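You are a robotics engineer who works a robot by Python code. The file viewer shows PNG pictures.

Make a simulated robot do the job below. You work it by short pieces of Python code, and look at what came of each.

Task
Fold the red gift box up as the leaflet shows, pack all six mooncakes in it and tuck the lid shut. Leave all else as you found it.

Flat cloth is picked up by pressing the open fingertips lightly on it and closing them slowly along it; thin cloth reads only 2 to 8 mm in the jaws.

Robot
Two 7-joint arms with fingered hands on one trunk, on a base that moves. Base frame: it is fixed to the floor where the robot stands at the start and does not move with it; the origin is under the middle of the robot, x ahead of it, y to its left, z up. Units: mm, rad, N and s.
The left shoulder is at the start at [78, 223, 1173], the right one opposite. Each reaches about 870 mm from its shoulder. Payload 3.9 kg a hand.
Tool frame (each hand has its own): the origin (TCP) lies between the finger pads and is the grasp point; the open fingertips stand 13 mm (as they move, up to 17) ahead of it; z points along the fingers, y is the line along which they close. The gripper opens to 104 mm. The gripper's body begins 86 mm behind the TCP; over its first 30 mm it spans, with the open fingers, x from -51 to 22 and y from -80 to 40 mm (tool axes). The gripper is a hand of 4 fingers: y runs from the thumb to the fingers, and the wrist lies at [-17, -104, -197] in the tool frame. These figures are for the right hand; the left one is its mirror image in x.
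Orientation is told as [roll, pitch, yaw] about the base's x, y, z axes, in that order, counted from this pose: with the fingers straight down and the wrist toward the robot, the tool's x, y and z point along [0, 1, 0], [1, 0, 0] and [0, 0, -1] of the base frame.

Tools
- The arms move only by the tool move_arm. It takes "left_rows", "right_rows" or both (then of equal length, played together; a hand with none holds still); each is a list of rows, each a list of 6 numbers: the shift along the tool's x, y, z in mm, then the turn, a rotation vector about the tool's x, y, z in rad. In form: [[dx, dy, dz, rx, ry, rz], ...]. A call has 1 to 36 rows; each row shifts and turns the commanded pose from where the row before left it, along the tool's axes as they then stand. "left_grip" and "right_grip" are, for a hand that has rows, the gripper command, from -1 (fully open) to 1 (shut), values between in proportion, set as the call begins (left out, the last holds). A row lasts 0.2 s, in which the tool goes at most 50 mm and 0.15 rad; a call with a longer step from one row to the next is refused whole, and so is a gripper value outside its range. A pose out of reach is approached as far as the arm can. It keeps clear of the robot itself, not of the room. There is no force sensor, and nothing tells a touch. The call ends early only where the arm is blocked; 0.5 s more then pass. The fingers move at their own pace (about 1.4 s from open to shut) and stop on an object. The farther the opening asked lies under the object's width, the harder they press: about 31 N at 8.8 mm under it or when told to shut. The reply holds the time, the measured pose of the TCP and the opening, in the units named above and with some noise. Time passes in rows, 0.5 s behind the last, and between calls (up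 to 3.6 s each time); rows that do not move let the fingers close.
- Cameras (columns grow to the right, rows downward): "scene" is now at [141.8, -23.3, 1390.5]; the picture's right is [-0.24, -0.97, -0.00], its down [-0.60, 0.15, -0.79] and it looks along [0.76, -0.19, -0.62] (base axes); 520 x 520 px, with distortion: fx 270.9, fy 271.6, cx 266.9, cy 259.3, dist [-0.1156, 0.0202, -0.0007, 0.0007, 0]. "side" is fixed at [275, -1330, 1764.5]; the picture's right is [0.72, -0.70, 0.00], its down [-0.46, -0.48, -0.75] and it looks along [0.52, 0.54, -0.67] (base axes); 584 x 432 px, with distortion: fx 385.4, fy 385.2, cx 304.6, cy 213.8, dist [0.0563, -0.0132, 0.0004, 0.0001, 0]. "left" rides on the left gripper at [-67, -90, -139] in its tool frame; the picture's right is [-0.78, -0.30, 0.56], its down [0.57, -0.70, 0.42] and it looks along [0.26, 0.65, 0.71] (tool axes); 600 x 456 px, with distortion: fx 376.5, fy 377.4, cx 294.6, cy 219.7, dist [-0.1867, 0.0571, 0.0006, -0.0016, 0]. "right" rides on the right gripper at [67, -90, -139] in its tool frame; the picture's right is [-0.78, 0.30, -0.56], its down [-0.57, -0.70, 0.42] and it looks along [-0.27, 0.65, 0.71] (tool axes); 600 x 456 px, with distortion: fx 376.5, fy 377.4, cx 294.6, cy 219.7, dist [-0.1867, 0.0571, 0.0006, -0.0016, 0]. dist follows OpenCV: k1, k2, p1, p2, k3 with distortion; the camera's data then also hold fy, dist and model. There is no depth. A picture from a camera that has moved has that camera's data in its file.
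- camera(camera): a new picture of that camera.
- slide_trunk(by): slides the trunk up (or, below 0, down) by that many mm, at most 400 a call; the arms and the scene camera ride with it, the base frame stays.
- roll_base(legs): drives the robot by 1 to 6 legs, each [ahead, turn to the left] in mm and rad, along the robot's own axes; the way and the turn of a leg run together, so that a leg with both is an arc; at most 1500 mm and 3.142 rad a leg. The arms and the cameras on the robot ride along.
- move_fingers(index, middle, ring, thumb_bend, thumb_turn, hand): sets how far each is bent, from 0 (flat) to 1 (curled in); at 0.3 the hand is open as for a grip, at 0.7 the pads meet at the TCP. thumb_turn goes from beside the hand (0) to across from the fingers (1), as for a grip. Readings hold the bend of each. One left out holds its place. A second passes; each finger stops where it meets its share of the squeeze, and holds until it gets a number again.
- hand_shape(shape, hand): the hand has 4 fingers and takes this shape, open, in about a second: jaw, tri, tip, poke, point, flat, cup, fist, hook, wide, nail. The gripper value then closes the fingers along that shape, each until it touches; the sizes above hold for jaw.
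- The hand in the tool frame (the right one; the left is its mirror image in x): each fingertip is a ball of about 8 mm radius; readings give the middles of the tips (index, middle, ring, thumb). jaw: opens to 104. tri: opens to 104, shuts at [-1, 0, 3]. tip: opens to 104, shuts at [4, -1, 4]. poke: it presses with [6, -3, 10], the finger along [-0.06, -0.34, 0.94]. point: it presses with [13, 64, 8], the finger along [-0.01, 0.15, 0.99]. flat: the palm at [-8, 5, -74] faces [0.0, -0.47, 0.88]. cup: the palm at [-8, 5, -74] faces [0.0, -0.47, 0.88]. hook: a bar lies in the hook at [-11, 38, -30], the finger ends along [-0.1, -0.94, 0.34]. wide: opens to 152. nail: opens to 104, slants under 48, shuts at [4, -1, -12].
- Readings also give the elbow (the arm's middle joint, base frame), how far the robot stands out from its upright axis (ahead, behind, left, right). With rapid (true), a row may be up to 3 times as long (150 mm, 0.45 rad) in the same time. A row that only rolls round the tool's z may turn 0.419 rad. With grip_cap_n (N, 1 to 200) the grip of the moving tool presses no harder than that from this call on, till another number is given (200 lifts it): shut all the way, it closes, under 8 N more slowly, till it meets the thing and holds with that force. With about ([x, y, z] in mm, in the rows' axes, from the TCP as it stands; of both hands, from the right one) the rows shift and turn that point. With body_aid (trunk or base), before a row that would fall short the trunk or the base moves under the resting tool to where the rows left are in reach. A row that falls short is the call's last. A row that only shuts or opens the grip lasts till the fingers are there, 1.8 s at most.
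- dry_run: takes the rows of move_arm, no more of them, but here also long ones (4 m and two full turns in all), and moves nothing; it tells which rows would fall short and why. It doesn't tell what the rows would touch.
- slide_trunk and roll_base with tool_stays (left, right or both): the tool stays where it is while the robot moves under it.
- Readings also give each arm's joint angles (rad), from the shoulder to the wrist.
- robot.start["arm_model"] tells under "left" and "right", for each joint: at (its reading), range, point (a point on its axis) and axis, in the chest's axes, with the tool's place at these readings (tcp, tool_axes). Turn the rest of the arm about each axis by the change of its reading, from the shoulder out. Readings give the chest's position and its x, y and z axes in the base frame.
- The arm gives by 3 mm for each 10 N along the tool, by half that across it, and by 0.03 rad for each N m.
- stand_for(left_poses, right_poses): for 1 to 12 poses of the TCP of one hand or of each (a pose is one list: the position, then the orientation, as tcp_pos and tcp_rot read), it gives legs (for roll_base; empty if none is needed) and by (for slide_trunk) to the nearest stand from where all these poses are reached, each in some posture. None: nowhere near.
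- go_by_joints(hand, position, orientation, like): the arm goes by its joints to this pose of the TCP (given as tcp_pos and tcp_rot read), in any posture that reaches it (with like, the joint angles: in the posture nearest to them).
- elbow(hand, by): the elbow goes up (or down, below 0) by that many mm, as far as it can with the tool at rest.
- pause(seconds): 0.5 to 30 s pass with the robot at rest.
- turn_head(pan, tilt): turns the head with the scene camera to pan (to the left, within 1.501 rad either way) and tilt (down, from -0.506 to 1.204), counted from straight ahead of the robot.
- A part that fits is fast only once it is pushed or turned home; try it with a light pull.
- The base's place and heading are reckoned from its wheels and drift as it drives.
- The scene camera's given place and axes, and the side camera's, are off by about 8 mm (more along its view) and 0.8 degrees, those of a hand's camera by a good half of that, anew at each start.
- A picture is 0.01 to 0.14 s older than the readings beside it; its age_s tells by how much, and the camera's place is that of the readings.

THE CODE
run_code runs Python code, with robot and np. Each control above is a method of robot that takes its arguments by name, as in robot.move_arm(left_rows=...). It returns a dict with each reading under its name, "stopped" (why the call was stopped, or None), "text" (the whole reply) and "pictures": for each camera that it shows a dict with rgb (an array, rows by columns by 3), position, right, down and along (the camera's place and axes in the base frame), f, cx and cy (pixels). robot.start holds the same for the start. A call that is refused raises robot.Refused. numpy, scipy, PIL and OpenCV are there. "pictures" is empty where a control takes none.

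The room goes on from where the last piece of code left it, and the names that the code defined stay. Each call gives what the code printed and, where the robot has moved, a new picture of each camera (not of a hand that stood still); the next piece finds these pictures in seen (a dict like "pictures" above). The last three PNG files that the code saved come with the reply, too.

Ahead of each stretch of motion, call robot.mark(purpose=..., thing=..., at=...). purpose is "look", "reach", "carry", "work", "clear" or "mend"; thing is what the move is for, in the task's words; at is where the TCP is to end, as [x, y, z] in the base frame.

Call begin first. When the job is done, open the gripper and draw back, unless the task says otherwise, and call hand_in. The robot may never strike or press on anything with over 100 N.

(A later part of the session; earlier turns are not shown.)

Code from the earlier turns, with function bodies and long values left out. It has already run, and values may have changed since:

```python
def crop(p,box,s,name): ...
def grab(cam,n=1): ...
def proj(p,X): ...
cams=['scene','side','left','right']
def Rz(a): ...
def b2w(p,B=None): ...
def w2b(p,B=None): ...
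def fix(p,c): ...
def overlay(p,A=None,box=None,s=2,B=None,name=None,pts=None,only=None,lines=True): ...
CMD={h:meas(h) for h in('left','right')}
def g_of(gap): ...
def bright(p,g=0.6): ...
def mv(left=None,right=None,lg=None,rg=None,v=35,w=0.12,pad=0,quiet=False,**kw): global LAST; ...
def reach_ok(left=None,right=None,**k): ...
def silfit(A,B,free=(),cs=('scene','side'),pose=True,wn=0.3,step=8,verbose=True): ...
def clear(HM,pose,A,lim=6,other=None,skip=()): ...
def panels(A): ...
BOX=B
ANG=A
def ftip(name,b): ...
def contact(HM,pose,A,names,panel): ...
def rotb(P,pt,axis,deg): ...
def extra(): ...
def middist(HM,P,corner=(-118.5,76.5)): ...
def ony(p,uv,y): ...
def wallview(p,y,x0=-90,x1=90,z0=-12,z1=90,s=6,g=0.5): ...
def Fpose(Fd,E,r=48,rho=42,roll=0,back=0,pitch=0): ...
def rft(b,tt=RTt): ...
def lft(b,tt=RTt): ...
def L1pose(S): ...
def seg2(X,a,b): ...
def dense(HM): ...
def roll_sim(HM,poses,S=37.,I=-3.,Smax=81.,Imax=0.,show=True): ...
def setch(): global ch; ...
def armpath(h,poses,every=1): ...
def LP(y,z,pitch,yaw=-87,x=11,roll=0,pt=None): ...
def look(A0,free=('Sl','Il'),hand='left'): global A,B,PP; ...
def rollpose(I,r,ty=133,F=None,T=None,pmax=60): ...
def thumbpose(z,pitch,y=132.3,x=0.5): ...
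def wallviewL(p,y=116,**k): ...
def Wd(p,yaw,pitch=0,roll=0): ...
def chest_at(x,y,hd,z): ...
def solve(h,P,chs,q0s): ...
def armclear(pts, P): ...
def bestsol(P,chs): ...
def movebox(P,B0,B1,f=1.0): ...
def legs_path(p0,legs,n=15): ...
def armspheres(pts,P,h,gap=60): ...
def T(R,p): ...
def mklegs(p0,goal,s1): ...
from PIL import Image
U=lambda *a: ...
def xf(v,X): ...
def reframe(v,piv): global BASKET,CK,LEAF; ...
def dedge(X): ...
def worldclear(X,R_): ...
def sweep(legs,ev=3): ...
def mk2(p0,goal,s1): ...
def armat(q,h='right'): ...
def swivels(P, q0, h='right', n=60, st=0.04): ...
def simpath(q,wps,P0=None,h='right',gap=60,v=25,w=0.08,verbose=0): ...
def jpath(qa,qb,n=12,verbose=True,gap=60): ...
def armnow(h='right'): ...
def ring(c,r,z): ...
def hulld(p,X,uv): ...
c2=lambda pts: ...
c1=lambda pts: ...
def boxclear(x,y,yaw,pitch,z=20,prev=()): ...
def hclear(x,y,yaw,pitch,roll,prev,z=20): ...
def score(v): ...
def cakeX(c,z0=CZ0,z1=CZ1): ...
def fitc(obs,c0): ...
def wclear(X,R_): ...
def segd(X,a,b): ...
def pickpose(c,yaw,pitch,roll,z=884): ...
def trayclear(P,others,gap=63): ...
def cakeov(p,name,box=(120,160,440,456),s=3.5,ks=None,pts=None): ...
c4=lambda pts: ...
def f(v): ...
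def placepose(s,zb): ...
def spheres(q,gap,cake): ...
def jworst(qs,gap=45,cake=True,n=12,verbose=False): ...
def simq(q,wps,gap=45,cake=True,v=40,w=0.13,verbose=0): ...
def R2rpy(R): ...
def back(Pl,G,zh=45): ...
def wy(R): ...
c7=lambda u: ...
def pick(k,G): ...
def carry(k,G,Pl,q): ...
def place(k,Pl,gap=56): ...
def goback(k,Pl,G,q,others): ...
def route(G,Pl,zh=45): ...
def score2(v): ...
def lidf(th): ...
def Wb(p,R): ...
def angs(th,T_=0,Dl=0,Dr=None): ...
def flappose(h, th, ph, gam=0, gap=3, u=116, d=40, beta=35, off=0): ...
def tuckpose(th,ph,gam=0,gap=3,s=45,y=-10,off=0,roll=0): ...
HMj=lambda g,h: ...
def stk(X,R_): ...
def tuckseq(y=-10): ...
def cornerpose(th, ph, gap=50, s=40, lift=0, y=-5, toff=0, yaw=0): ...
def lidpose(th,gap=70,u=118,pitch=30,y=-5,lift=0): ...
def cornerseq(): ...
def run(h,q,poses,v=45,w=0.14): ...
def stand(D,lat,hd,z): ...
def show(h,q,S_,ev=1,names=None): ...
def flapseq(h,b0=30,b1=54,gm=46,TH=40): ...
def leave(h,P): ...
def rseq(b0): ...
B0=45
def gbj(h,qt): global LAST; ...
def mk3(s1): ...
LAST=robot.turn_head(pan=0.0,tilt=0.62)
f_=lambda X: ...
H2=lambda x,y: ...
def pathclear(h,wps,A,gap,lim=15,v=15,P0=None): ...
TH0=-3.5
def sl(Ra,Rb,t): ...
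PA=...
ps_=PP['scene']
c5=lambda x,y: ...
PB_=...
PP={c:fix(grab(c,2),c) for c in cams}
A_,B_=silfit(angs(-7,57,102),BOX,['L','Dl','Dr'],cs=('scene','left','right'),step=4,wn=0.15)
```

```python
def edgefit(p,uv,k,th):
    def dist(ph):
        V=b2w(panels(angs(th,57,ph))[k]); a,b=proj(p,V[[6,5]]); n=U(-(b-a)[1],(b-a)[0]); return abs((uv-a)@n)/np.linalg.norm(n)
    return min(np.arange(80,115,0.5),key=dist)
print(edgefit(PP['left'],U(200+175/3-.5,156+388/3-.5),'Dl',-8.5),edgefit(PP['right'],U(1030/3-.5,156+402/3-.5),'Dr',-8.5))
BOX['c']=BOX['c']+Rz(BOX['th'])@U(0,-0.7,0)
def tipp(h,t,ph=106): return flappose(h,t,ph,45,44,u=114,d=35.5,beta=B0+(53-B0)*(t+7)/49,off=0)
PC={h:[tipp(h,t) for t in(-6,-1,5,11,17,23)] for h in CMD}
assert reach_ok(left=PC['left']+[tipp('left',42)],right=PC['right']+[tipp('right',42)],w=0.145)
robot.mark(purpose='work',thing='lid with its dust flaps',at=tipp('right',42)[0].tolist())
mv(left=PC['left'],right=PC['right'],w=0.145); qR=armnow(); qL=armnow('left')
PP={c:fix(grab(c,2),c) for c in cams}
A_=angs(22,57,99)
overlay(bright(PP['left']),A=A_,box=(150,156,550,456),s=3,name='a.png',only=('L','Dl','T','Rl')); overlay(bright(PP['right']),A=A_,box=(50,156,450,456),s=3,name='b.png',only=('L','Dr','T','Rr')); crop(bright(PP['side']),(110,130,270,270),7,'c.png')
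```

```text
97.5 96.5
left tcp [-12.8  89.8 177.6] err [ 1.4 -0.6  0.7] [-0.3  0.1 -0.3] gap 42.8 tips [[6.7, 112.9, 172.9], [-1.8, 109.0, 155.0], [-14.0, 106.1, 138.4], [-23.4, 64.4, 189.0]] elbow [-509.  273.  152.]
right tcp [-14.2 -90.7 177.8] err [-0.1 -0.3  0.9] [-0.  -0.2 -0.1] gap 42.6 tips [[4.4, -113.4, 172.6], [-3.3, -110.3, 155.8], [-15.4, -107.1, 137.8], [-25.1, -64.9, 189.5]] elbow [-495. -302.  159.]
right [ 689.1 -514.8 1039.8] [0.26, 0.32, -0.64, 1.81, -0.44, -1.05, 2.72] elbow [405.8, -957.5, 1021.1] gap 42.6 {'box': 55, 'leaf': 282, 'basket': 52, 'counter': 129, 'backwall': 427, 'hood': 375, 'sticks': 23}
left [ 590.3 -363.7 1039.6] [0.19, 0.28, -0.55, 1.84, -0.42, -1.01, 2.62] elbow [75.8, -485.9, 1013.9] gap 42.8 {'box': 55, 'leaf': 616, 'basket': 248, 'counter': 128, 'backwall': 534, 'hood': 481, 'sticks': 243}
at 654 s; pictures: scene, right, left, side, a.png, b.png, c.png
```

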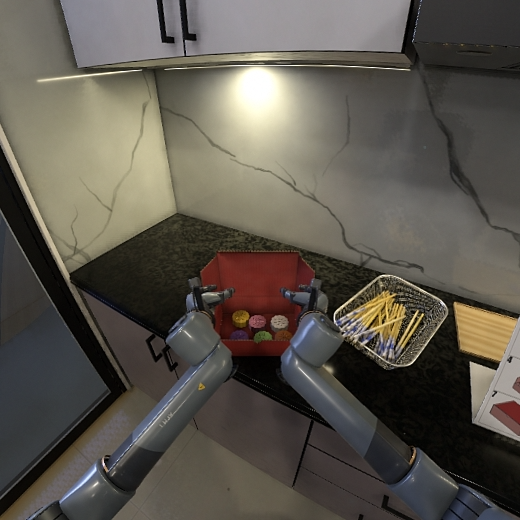

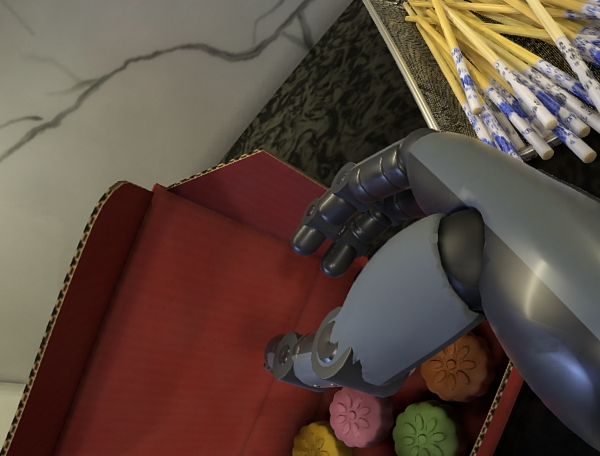

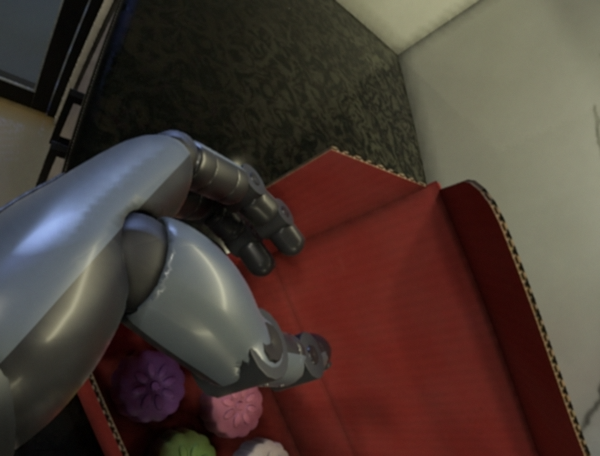

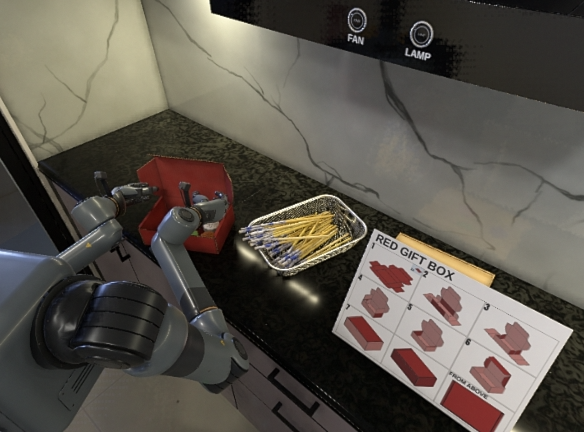

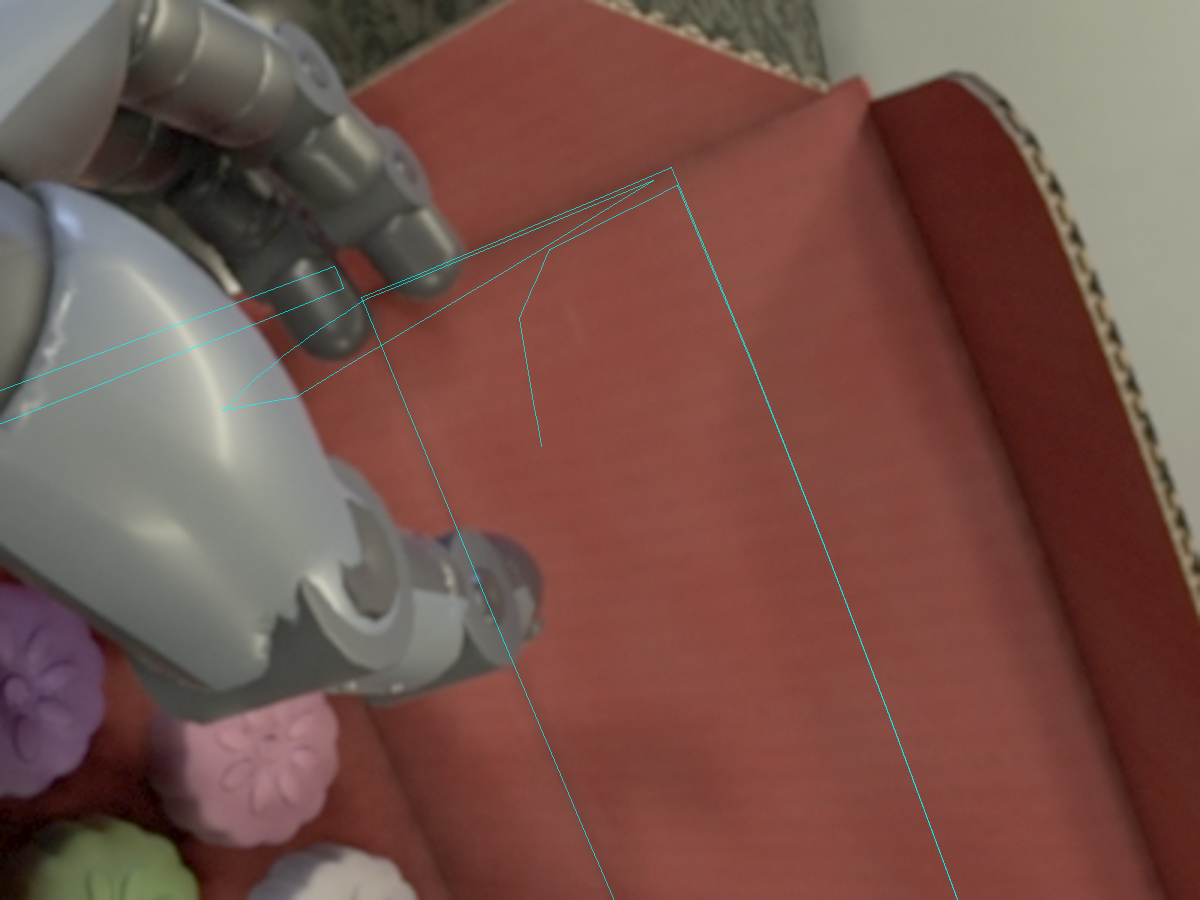

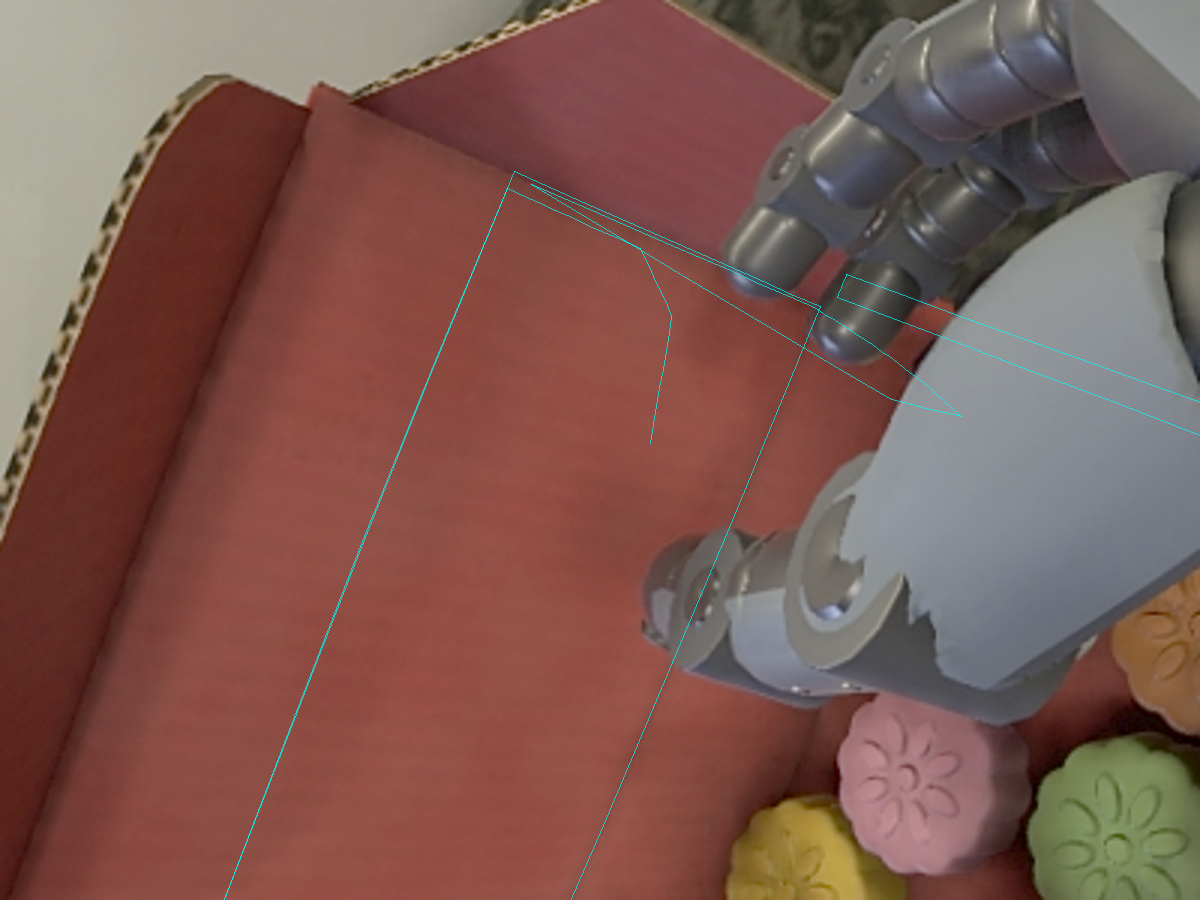

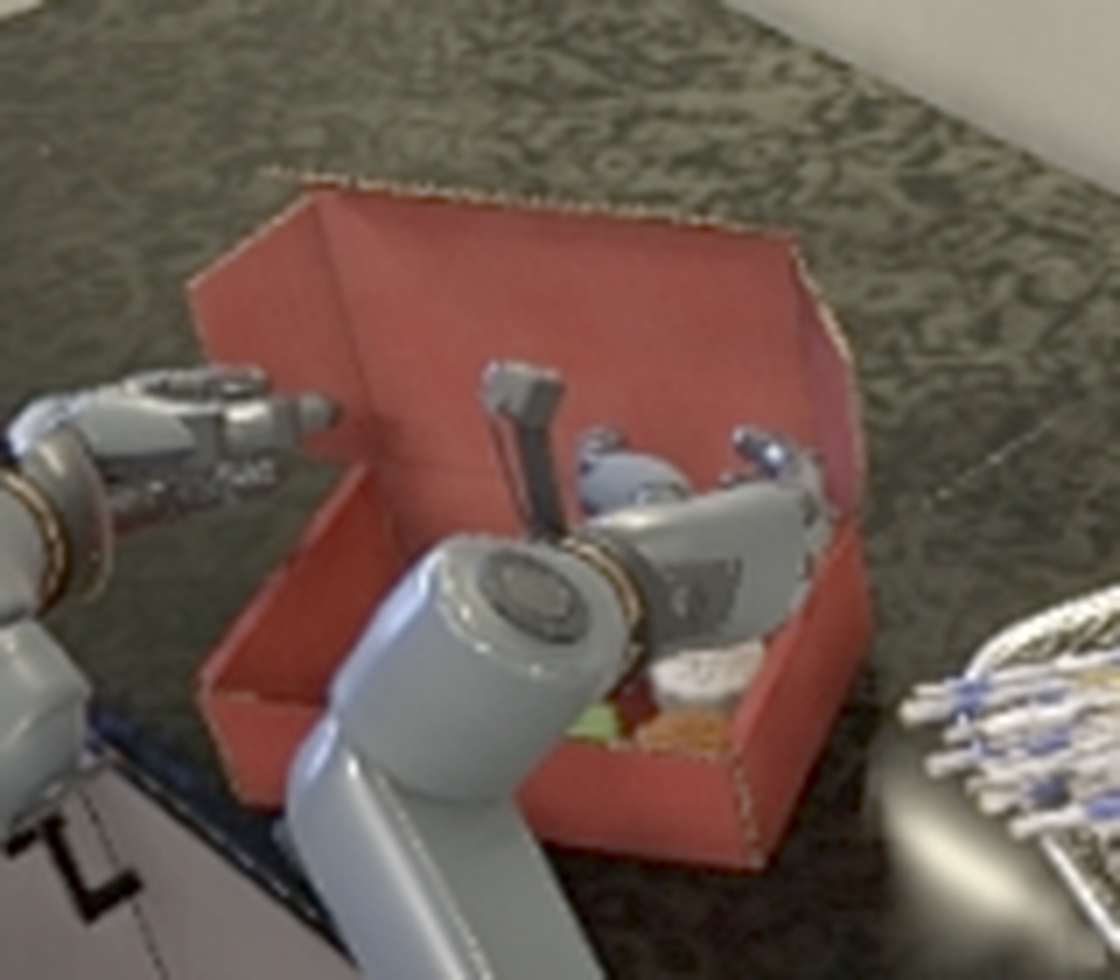

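```python
import inspect
PP={c:fix(grab(c,2),c) for c in cams}
print(cams, BOX)
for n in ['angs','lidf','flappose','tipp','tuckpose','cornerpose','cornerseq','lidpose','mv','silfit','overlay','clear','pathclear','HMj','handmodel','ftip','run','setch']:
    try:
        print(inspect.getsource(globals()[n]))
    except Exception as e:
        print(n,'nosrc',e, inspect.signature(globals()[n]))
```

```text
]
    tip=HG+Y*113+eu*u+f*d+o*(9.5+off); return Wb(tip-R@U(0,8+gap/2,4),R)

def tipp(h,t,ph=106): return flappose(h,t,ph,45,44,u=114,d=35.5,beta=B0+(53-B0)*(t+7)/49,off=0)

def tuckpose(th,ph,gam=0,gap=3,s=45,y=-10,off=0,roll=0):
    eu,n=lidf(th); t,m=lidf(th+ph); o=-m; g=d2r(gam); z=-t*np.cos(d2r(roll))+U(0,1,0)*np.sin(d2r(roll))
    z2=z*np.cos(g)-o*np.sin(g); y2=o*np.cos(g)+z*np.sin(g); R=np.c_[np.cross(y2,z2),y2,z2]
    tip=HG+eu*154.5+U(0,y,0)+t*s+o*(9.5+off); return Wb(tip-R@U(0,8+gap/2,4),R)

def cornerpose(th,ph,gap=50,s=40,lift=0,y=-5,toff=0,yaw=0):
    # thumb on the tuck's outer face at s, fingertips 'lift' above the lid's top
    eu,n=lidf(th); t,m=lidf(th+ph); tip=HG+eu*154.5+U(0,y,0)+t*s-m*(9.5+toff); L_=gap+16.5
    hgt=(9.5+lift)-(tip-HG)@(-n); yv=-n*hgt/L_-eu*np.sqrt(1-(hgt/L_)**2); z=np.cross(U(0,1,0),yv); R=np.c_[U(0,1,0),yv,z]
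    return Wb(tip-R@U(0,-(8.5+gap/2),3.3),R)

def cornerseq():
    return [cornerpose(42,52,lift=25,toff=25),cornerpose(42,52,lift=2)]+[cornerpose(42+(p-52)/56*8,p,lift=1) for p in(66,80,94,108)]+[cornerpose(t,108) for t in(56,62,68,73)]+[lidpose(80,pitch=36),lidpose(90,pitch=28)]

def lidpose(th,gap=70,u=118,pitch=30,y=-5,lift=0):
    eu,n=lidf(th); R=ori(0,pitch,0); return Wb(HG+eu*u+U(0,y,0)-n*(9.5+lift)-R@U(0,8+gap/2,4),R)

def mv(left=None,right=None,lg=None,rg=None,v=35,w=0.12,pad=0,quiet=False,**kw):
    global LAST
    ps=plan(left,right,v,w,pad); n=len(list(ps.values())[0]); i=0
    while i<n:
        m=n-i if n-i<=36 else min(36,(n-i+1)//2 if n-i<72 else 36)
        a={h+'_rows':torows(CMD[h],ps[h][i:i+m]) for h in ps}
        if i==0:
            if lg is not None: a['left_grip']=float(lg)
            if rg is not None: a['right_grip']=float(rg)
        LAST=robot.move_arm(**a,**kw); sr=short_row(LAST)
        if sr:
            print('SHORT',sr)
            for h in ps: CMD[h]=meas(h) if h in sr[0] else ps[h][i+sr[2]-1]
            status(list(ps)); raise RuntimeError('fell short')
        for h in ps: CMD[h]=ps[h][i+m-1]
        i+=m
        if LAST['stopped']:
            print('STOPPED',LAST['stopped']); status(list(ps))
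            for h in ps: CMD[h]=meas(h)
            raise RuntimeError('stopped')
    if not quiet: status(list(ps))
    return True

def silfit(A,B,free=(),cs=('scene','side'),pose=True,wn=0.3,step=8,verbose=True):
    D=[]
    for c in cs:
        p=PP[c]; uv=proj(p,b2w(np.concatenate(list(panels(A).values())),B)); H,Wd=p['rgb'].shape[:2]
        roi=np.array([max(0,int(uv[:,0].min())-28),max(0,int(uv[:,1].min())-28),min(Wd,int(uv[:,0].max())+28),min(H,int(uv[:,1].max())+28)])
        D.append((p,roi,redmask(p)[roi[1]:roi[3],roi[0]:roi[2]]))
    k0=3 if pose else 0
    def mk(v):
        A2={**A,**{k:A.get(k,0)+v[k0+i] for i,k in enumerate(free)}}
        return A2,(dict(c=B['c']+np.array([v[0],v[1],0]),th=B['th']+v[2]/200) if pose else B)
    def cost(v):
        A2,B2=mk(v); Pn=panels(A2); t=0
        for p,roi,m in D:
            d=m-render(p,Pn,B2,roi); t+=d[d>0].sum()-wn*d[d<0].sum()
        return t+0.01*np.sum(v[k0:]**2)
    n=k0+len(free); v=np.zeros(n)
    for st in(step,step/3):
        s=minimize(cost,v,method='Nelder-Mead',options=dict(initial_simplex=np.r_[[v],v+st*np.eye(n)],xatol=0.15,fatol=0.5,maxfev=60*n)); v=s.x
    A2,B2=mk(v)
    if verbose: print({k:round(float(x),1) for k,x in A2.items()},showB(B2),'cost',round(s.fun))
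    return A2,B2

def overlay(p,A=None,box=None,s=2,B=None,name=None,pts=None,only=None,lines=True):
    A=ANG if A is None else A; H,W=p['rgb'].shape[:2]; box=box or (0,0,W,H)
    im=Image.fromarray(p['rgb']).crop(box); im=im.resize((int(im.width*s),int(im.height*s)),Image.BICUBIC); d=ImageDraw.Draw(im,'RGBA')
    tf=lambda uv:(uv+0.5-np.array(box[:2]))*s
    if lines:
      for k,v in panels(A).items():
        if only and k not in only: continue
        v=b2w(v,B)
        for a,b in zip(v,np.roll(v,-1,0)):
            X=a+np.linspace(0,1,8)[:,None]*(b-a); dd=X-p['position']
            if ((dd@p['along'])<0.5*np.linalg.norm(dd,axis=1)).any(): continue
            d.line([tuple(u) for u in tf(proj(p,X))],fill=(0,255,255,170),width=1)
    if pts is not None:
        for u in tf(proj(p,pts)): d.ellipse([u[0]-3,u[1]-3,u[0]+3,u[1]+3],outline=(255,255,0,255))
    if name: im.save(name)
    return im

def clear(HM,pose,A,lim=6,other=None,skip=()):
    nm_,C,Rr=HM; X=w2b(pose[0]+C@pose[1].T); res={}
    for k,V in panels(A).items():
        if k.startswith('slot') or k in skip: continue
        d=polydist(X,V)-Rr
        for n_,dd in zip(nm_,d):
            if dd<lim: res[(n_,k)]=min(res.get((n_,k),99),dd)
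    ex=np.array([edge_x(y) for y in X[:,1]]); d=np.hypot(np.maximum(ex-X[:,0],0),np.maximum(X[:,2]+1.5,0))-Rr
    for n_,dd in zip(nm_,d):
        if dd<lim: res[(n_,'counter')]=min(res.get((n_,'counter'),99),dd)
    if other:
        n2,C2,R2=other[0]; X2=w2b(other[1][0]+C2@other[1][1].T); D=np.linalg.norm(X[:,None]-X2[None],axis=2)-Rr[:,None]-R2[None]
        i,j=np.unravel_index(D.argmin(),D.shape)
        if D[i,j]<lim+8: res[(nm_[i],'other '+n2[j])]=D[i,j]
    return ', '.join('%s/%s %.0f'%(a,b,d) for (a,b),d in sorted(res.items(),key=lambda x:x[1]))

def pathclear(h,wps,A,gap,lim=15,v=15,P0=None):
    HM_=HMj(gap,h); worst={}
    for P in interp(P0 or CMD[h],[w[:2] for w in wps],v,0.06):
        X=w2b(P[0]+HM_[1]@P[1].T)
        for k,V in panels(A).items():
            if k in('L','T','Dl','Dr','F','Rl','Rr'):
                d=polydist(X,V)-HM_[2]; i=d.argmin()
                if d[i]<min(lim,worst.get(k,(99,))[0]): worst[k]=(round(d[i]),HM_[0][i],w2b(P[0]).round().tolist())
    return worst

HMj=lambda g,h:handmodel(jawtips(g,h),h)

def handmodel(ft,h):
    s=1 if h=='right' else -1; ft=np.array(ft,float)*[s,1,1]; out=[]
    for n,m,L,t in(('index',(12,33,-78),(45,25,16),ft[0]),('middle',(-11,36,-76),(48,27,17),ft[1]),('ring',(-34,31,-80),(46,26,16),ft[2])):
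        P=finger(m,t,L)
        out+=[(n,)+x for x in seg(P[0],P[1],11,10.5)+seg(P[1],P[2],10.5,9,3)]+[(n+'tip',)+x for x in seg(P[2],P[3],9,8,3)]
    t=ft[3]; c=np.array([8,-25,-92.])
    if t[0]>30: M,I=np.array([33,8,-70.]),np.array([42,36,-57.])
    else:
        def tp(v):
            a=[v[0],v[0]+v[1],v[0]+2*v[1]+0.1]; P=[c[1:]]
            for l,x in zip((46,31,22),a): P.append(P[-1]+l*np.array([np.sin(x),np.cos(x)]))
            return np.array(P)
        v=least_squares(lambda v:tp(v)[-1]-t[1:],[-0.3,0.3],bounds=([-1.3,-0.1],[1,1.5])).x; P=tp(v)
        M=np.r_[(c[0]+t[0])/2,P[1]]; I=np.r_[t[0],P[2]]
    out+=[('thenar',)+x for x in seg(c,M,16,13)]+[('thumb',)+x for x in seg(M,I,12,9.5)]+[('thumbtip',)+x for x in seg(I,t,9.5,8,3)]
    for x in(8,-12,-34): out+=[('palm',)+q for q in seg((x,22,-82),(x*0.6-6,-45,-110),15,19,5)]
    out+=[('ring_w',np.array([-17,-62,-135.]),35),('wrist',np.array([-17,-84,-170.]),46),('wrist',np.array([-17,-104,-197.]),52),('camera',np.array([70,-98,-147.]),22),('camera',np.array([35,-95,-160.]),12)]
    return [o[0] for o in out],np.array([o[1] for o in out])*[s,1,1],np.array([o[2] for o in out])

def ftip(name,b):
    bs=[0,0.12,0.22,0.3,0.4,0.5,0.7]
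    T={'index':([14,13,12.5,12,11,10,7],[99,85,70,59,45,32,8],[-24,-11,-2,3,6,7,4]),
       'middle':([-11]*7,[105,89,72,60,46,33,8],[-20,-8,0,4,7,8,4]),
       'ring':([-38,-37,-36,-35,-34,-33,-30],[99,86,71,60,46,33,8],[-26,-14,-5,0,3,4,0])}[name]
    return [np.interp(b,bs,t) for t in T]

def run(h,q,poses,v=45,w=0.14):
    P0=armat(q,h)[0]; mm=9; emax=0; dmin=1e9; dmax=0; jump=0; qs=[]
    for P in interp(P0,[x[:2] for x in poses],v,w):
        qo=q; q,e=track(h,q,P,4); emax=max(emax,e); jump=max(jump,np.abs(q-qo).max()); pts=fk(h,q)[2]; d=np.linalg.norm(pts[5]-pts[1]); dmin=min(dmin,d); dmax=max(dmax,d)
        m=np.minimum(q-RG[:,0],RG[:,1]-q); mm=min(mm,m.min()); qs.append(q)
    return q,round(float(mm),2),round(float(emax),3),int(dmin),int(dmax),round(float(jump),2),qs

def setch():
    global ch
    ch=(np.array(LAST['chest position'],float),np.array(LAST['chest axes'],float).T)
at 654 s; pictures: none, as the robot has not moved
```

```python
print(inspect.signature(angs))
A=angs(-3,57,57,57)
for c in ('scene','side'):
    uv=proj(PP[c],b2w(np.concatenate(list(panels(A).values())))); print(c,uv.min(0),uv.max(0))
def bx(c,A,m=40):
    p=PP[c]; uv=proj(p,b2w(np.concatenate(list(panels(A).values())))); H,Wd=p['rgb'].shape[:2]
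    return (max(0,int(uv[:,0].min())-m),max(0,int(uv[:,1].min())-m),min(Wd,int(uv[:,0].max())+m),min(H,int(uv[:,1].max())+m))
def vw(c,A,name,m=40,wd=1100,lines=True,only=('L','T','Dl','Dr','F','Rl','Rr'),B=None,pts=None):
    b=bx(c,A,m); return overlay(PP[c],A,b,wd/(b[2]-b[0]),B,name,pts,only,lines)
vw('scene',A,'a.png'); vw('side',A,'b.png')
im=Image.new('RGB',(1200,456)); im.paste(Image.fromarray(PP['left']['rgb']),(0,0)); im.paste(Image.fromarray(PP['right']['rgb']),(600,0)); im.save('c.png')
```

```text
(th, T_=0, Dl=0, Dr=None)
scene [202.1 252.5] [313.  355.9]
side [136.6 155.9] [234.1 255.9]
at 654 s; pictures: a.png, b.png, c.png
```

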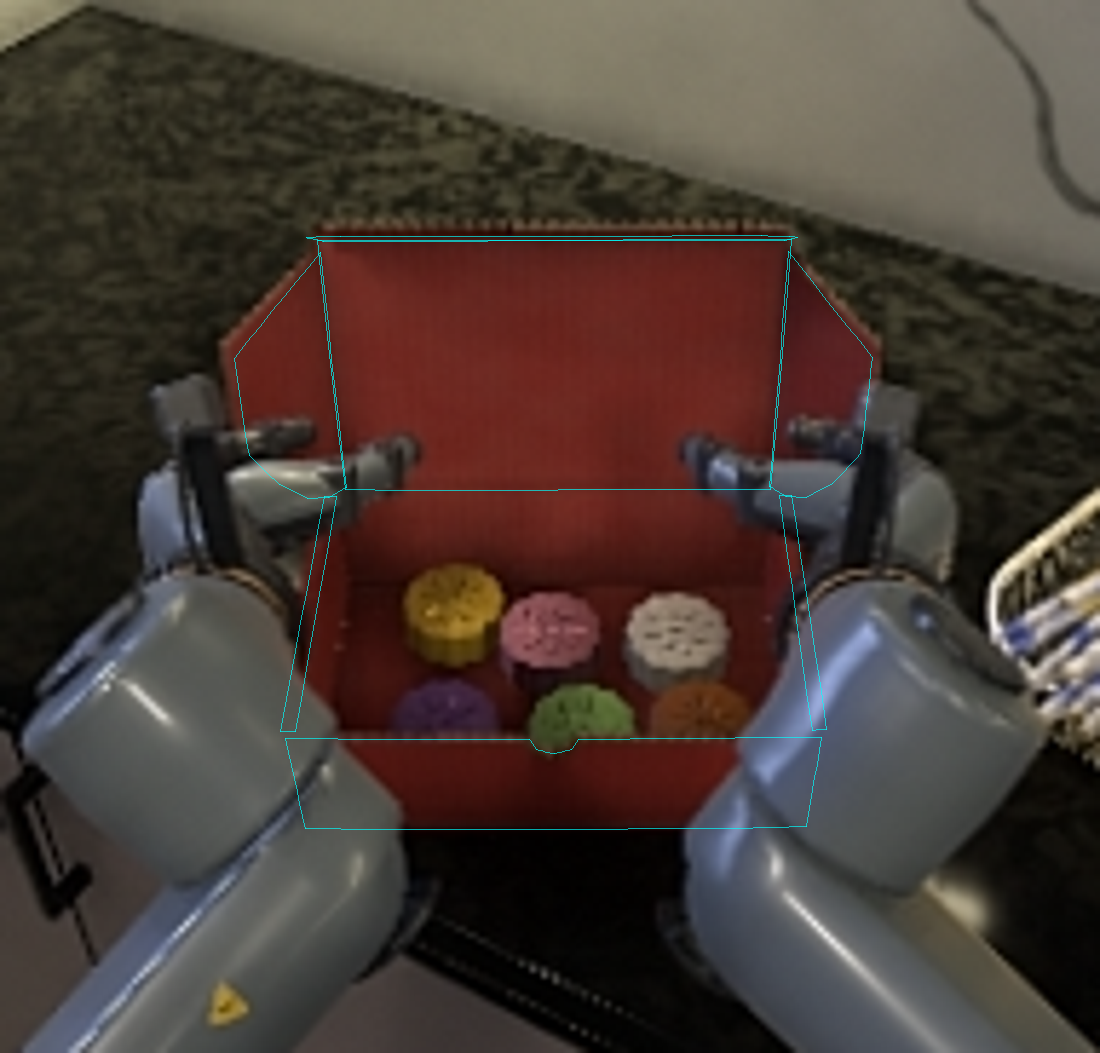

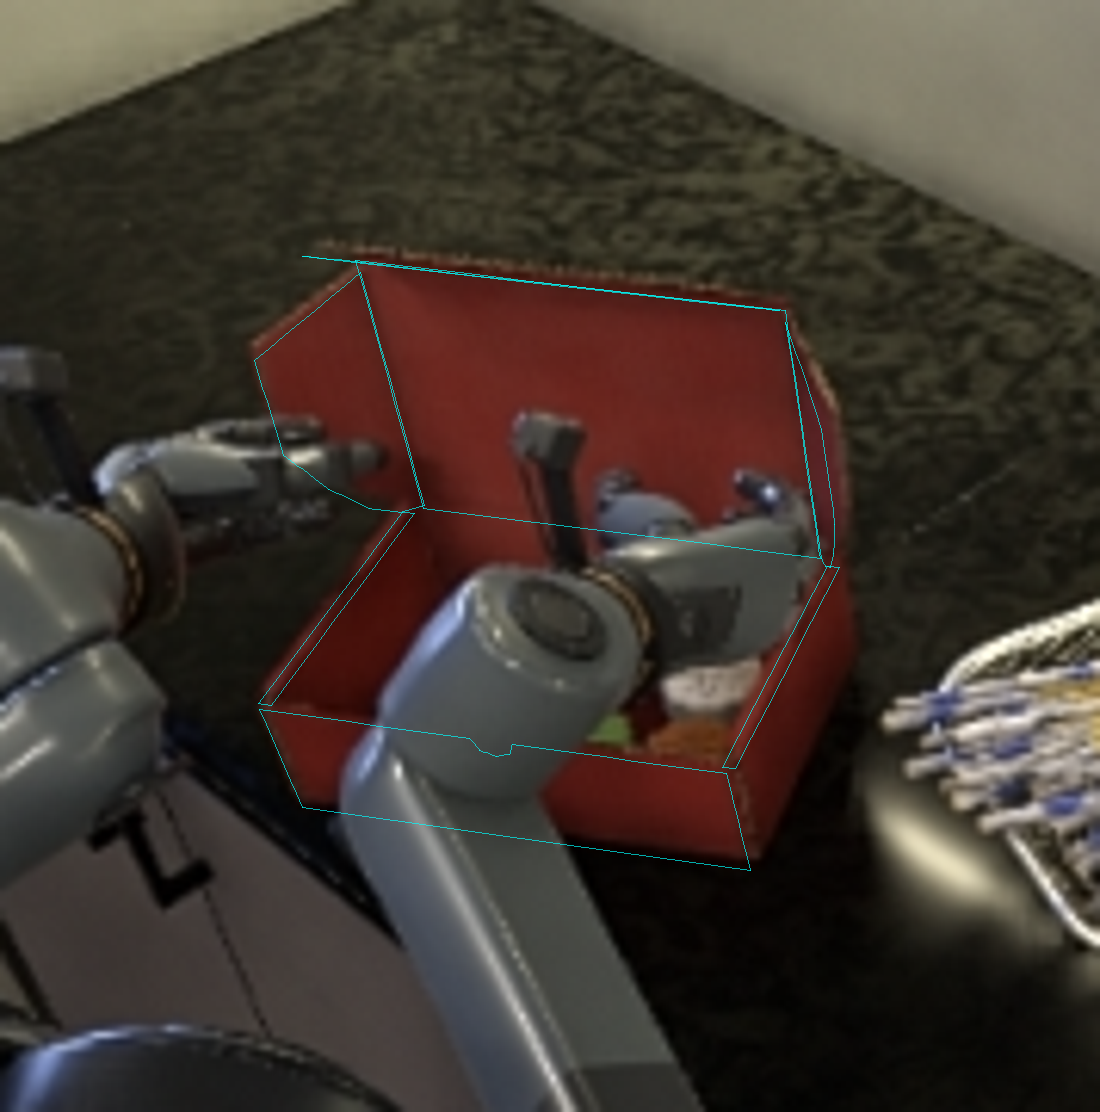

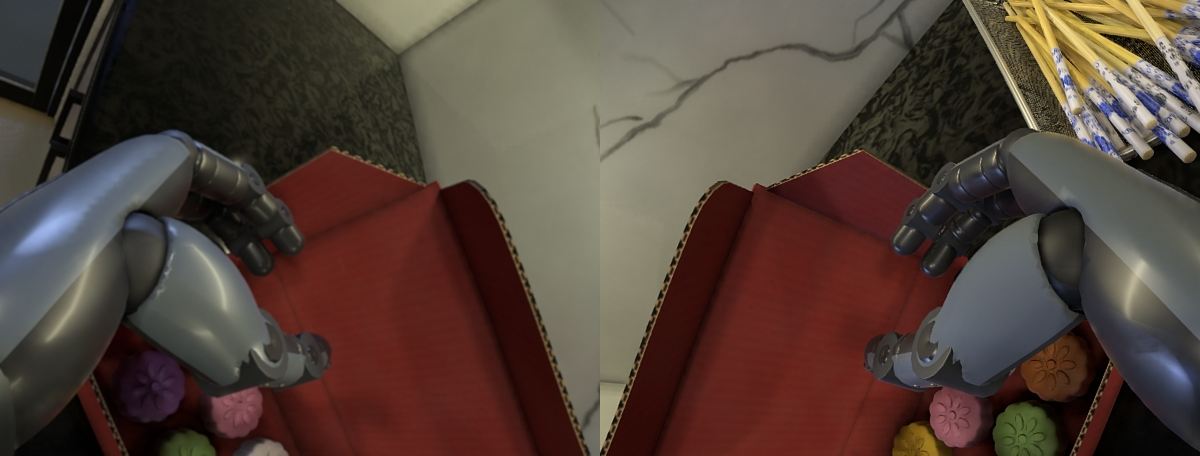

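```python
A1,B1=silfit(angs(-6,57,52,52),BOX,['L','T','Dl','Dr'],cs=('scene','side','left','right'),wn=0.05)
print('th',A1['L']+ANG['B']-90)
vw('scene',A1,'a.png',B=B1); vw('side',A1,'b.png',B=B1)
im=Image.new('RGB',(1800,684))
for i,c in enumerate(('left','right')): im.paste(overlay(PP[c],A1,None,1.5,B1,None,None,('L','T','Dl','Dr','F','Rl','Rr','B')),(900*i,0))
im.save('c.png'); print(ANG); print({k:LAST[k] for k in LAST if k not in('pictures','text')})
```

```text
{'F': 88.0, 'B': 88.7, 'L': -5.2, 'EBl': 89.0, 'EBr': 89.0, 'EFl': 89.0, 'EFr': 89.0, 'TR': 0.0, 'Sl': 90.0, 'Il': 180.0, 'Sr': 90.0, 'Ir': 180.0, 'T': 62.0, 'Dl': 48.5, 'Dr': 49.2} ([648.5, -433.0, 862.0], 33.44) cost 4272
th -6.480644948089505
{'F': 88, 'B': 88.7, 'L': -1.2, 'EBl': 89, 'EBr': 89, 'EFl': 89, 'EFr': 89, 'TR': 0, 'Sl': 90, 'Il': 180, 'Sr': 90, 'Ir': 180}
{'stopped': None, 'clock': 654.1, 'left_tcp_pos': [590.3, -363.7, 1039.6], 'left_tcp_rot': [-1.291, 0.42, 1.658], 'left_finger_gap': 42.8, 'left_shape': 'jaw', 'left_bend': [0.54, 0.54, 0.54, 0.53, 1.0], 'left_fingertips': [[-9.1, 28.9, 3.7], [11.0, 29.4, 3.7], [31.5, 28.5, -0.1], [-0.1, -29.7, 3.0]], 'left_joint angles': [0.194, 0.279, -0.55, 1.841, -0.422, -1.011, 2.616], 'left_elbow': [75.8, -485.9, 1013.9], 'right_tcp_pos': [689.1, -514.8, 1039.8], 'right_tcp_rot': [1.295, 0.411, -0.489], 'right_finger_gap': 42.6, 'right_shape': 'jaw', 'right_bend': [0.53, 0.54, 0.54, 0.55, 1.0], 'right_fingertips': [[8.0, 28.5, 3.6], [-10.7, 29.4, 3.3], [-32.4, 28.7, 0.0], [0.3, -30.2, 2.7]], 'right_joint angles': [0.257, 0.318, -0.641, 1.81, -0.443, -1.047, 2.724], 'right_elbow': [405.8, -957.5, 1021.1], "left joints allow a turn about the tool's z of": [0.873, -1.571], "right joints allow a turn about the tool's z of": [1.396, -1.047], 'trunk travel left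 (down, up)': [-737.0, 203.0], 'robot x, y, heading': [102.9, -808.6, 0.581], 'stands out': [684.0, 239.0, 354.0, 363.0], 'chest position': [101.8, -805.7, 1285.8], 'chest axes': [[0.8356, 0.5494, -0.0003], [-0.5494, 0.8356, 0.0], [0.0002, 0.0002, 1.0]], 'head pan, tilt': [0.0, 0.618]}
at 654 s; pictures: a.png, b.png, c.png
```

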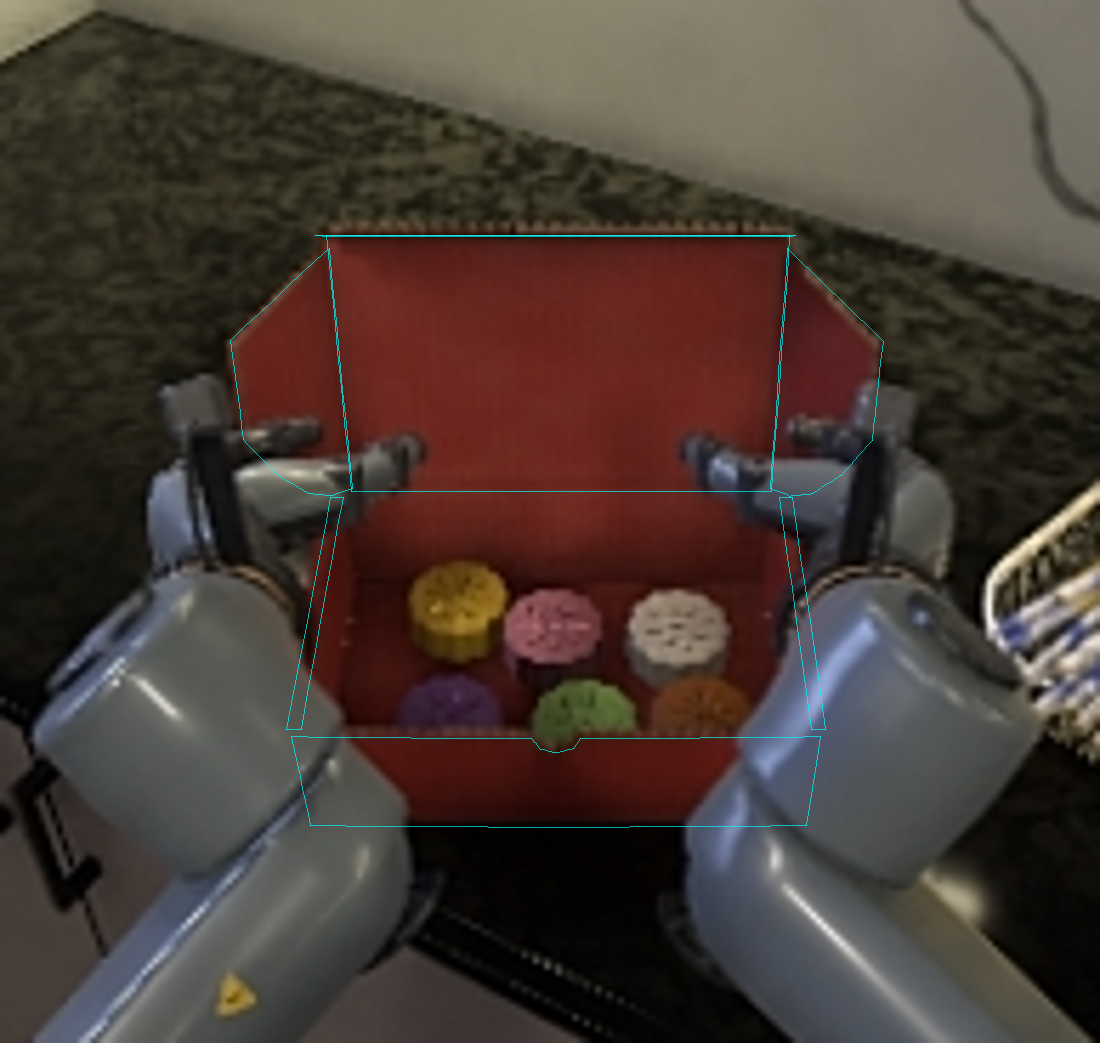

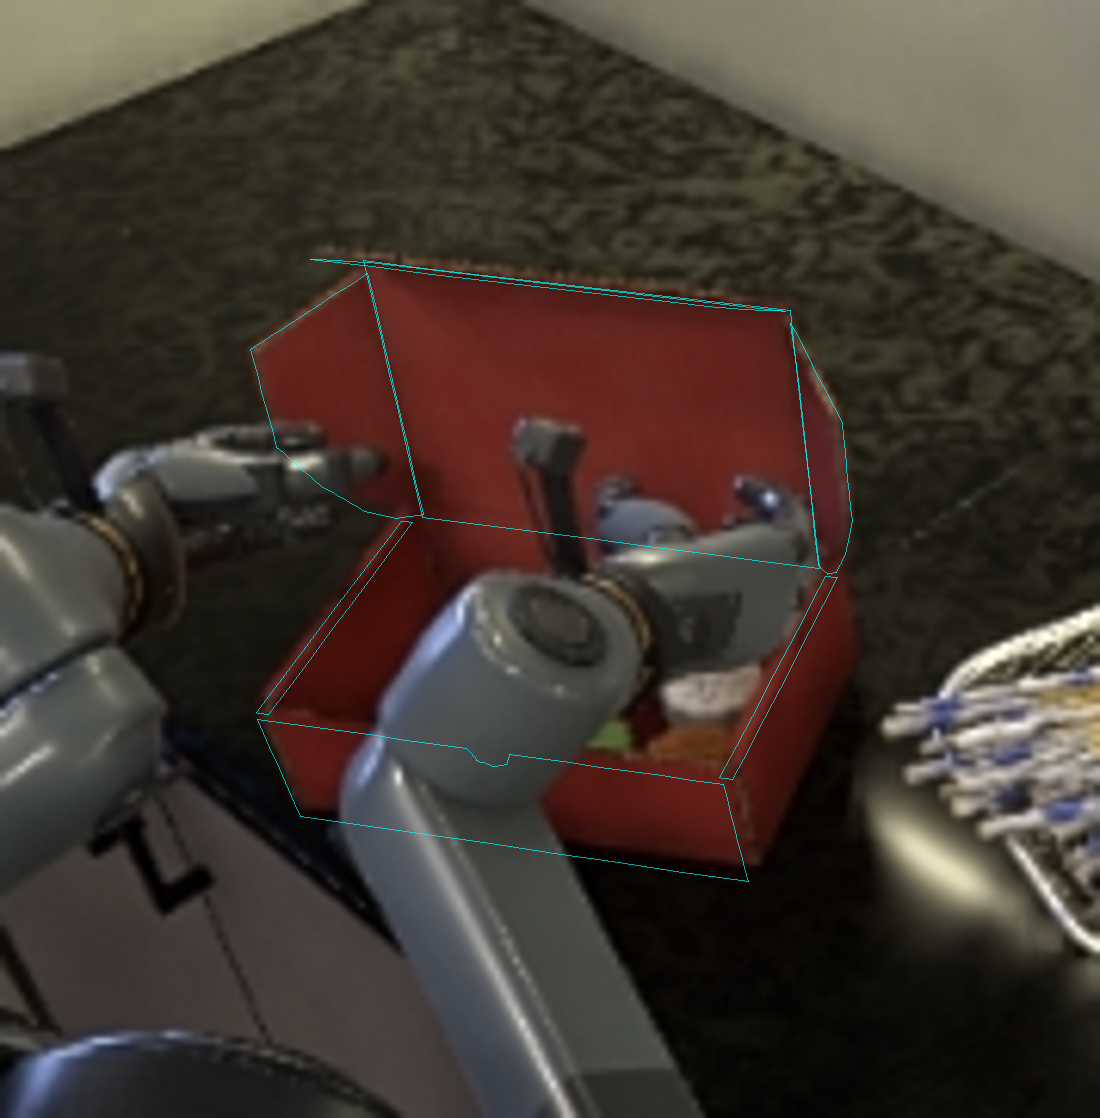

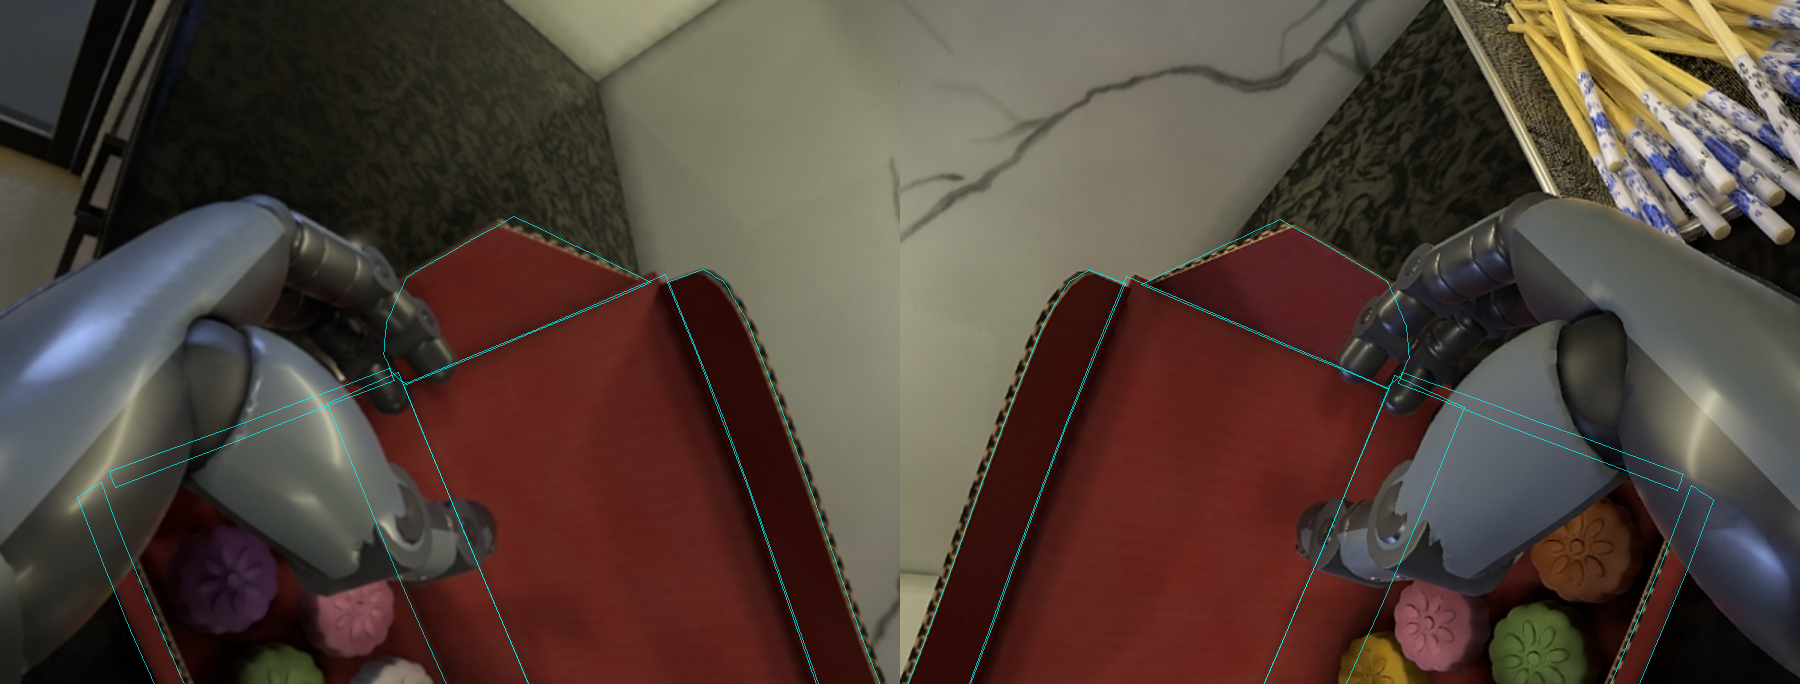

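```python
A2=angs(-8,58,51,51)
overlay(PP['left'],A2,(0,100,600,456),2.5,BOX,'a.png',None,('L','T','Dl','Dr','F','Rl','Rr','B'))
overlay(PP['right'],A2,(0,100,600,456),2.5,BOX,'b.png',None,('L','T','Dl','Dr','F','Rl','Rr','B'))
vw('scene',A2,'c.png',m=20,wd=1300)
```

```text
at 654 s; pictures: a.png, b.png, c.png
```

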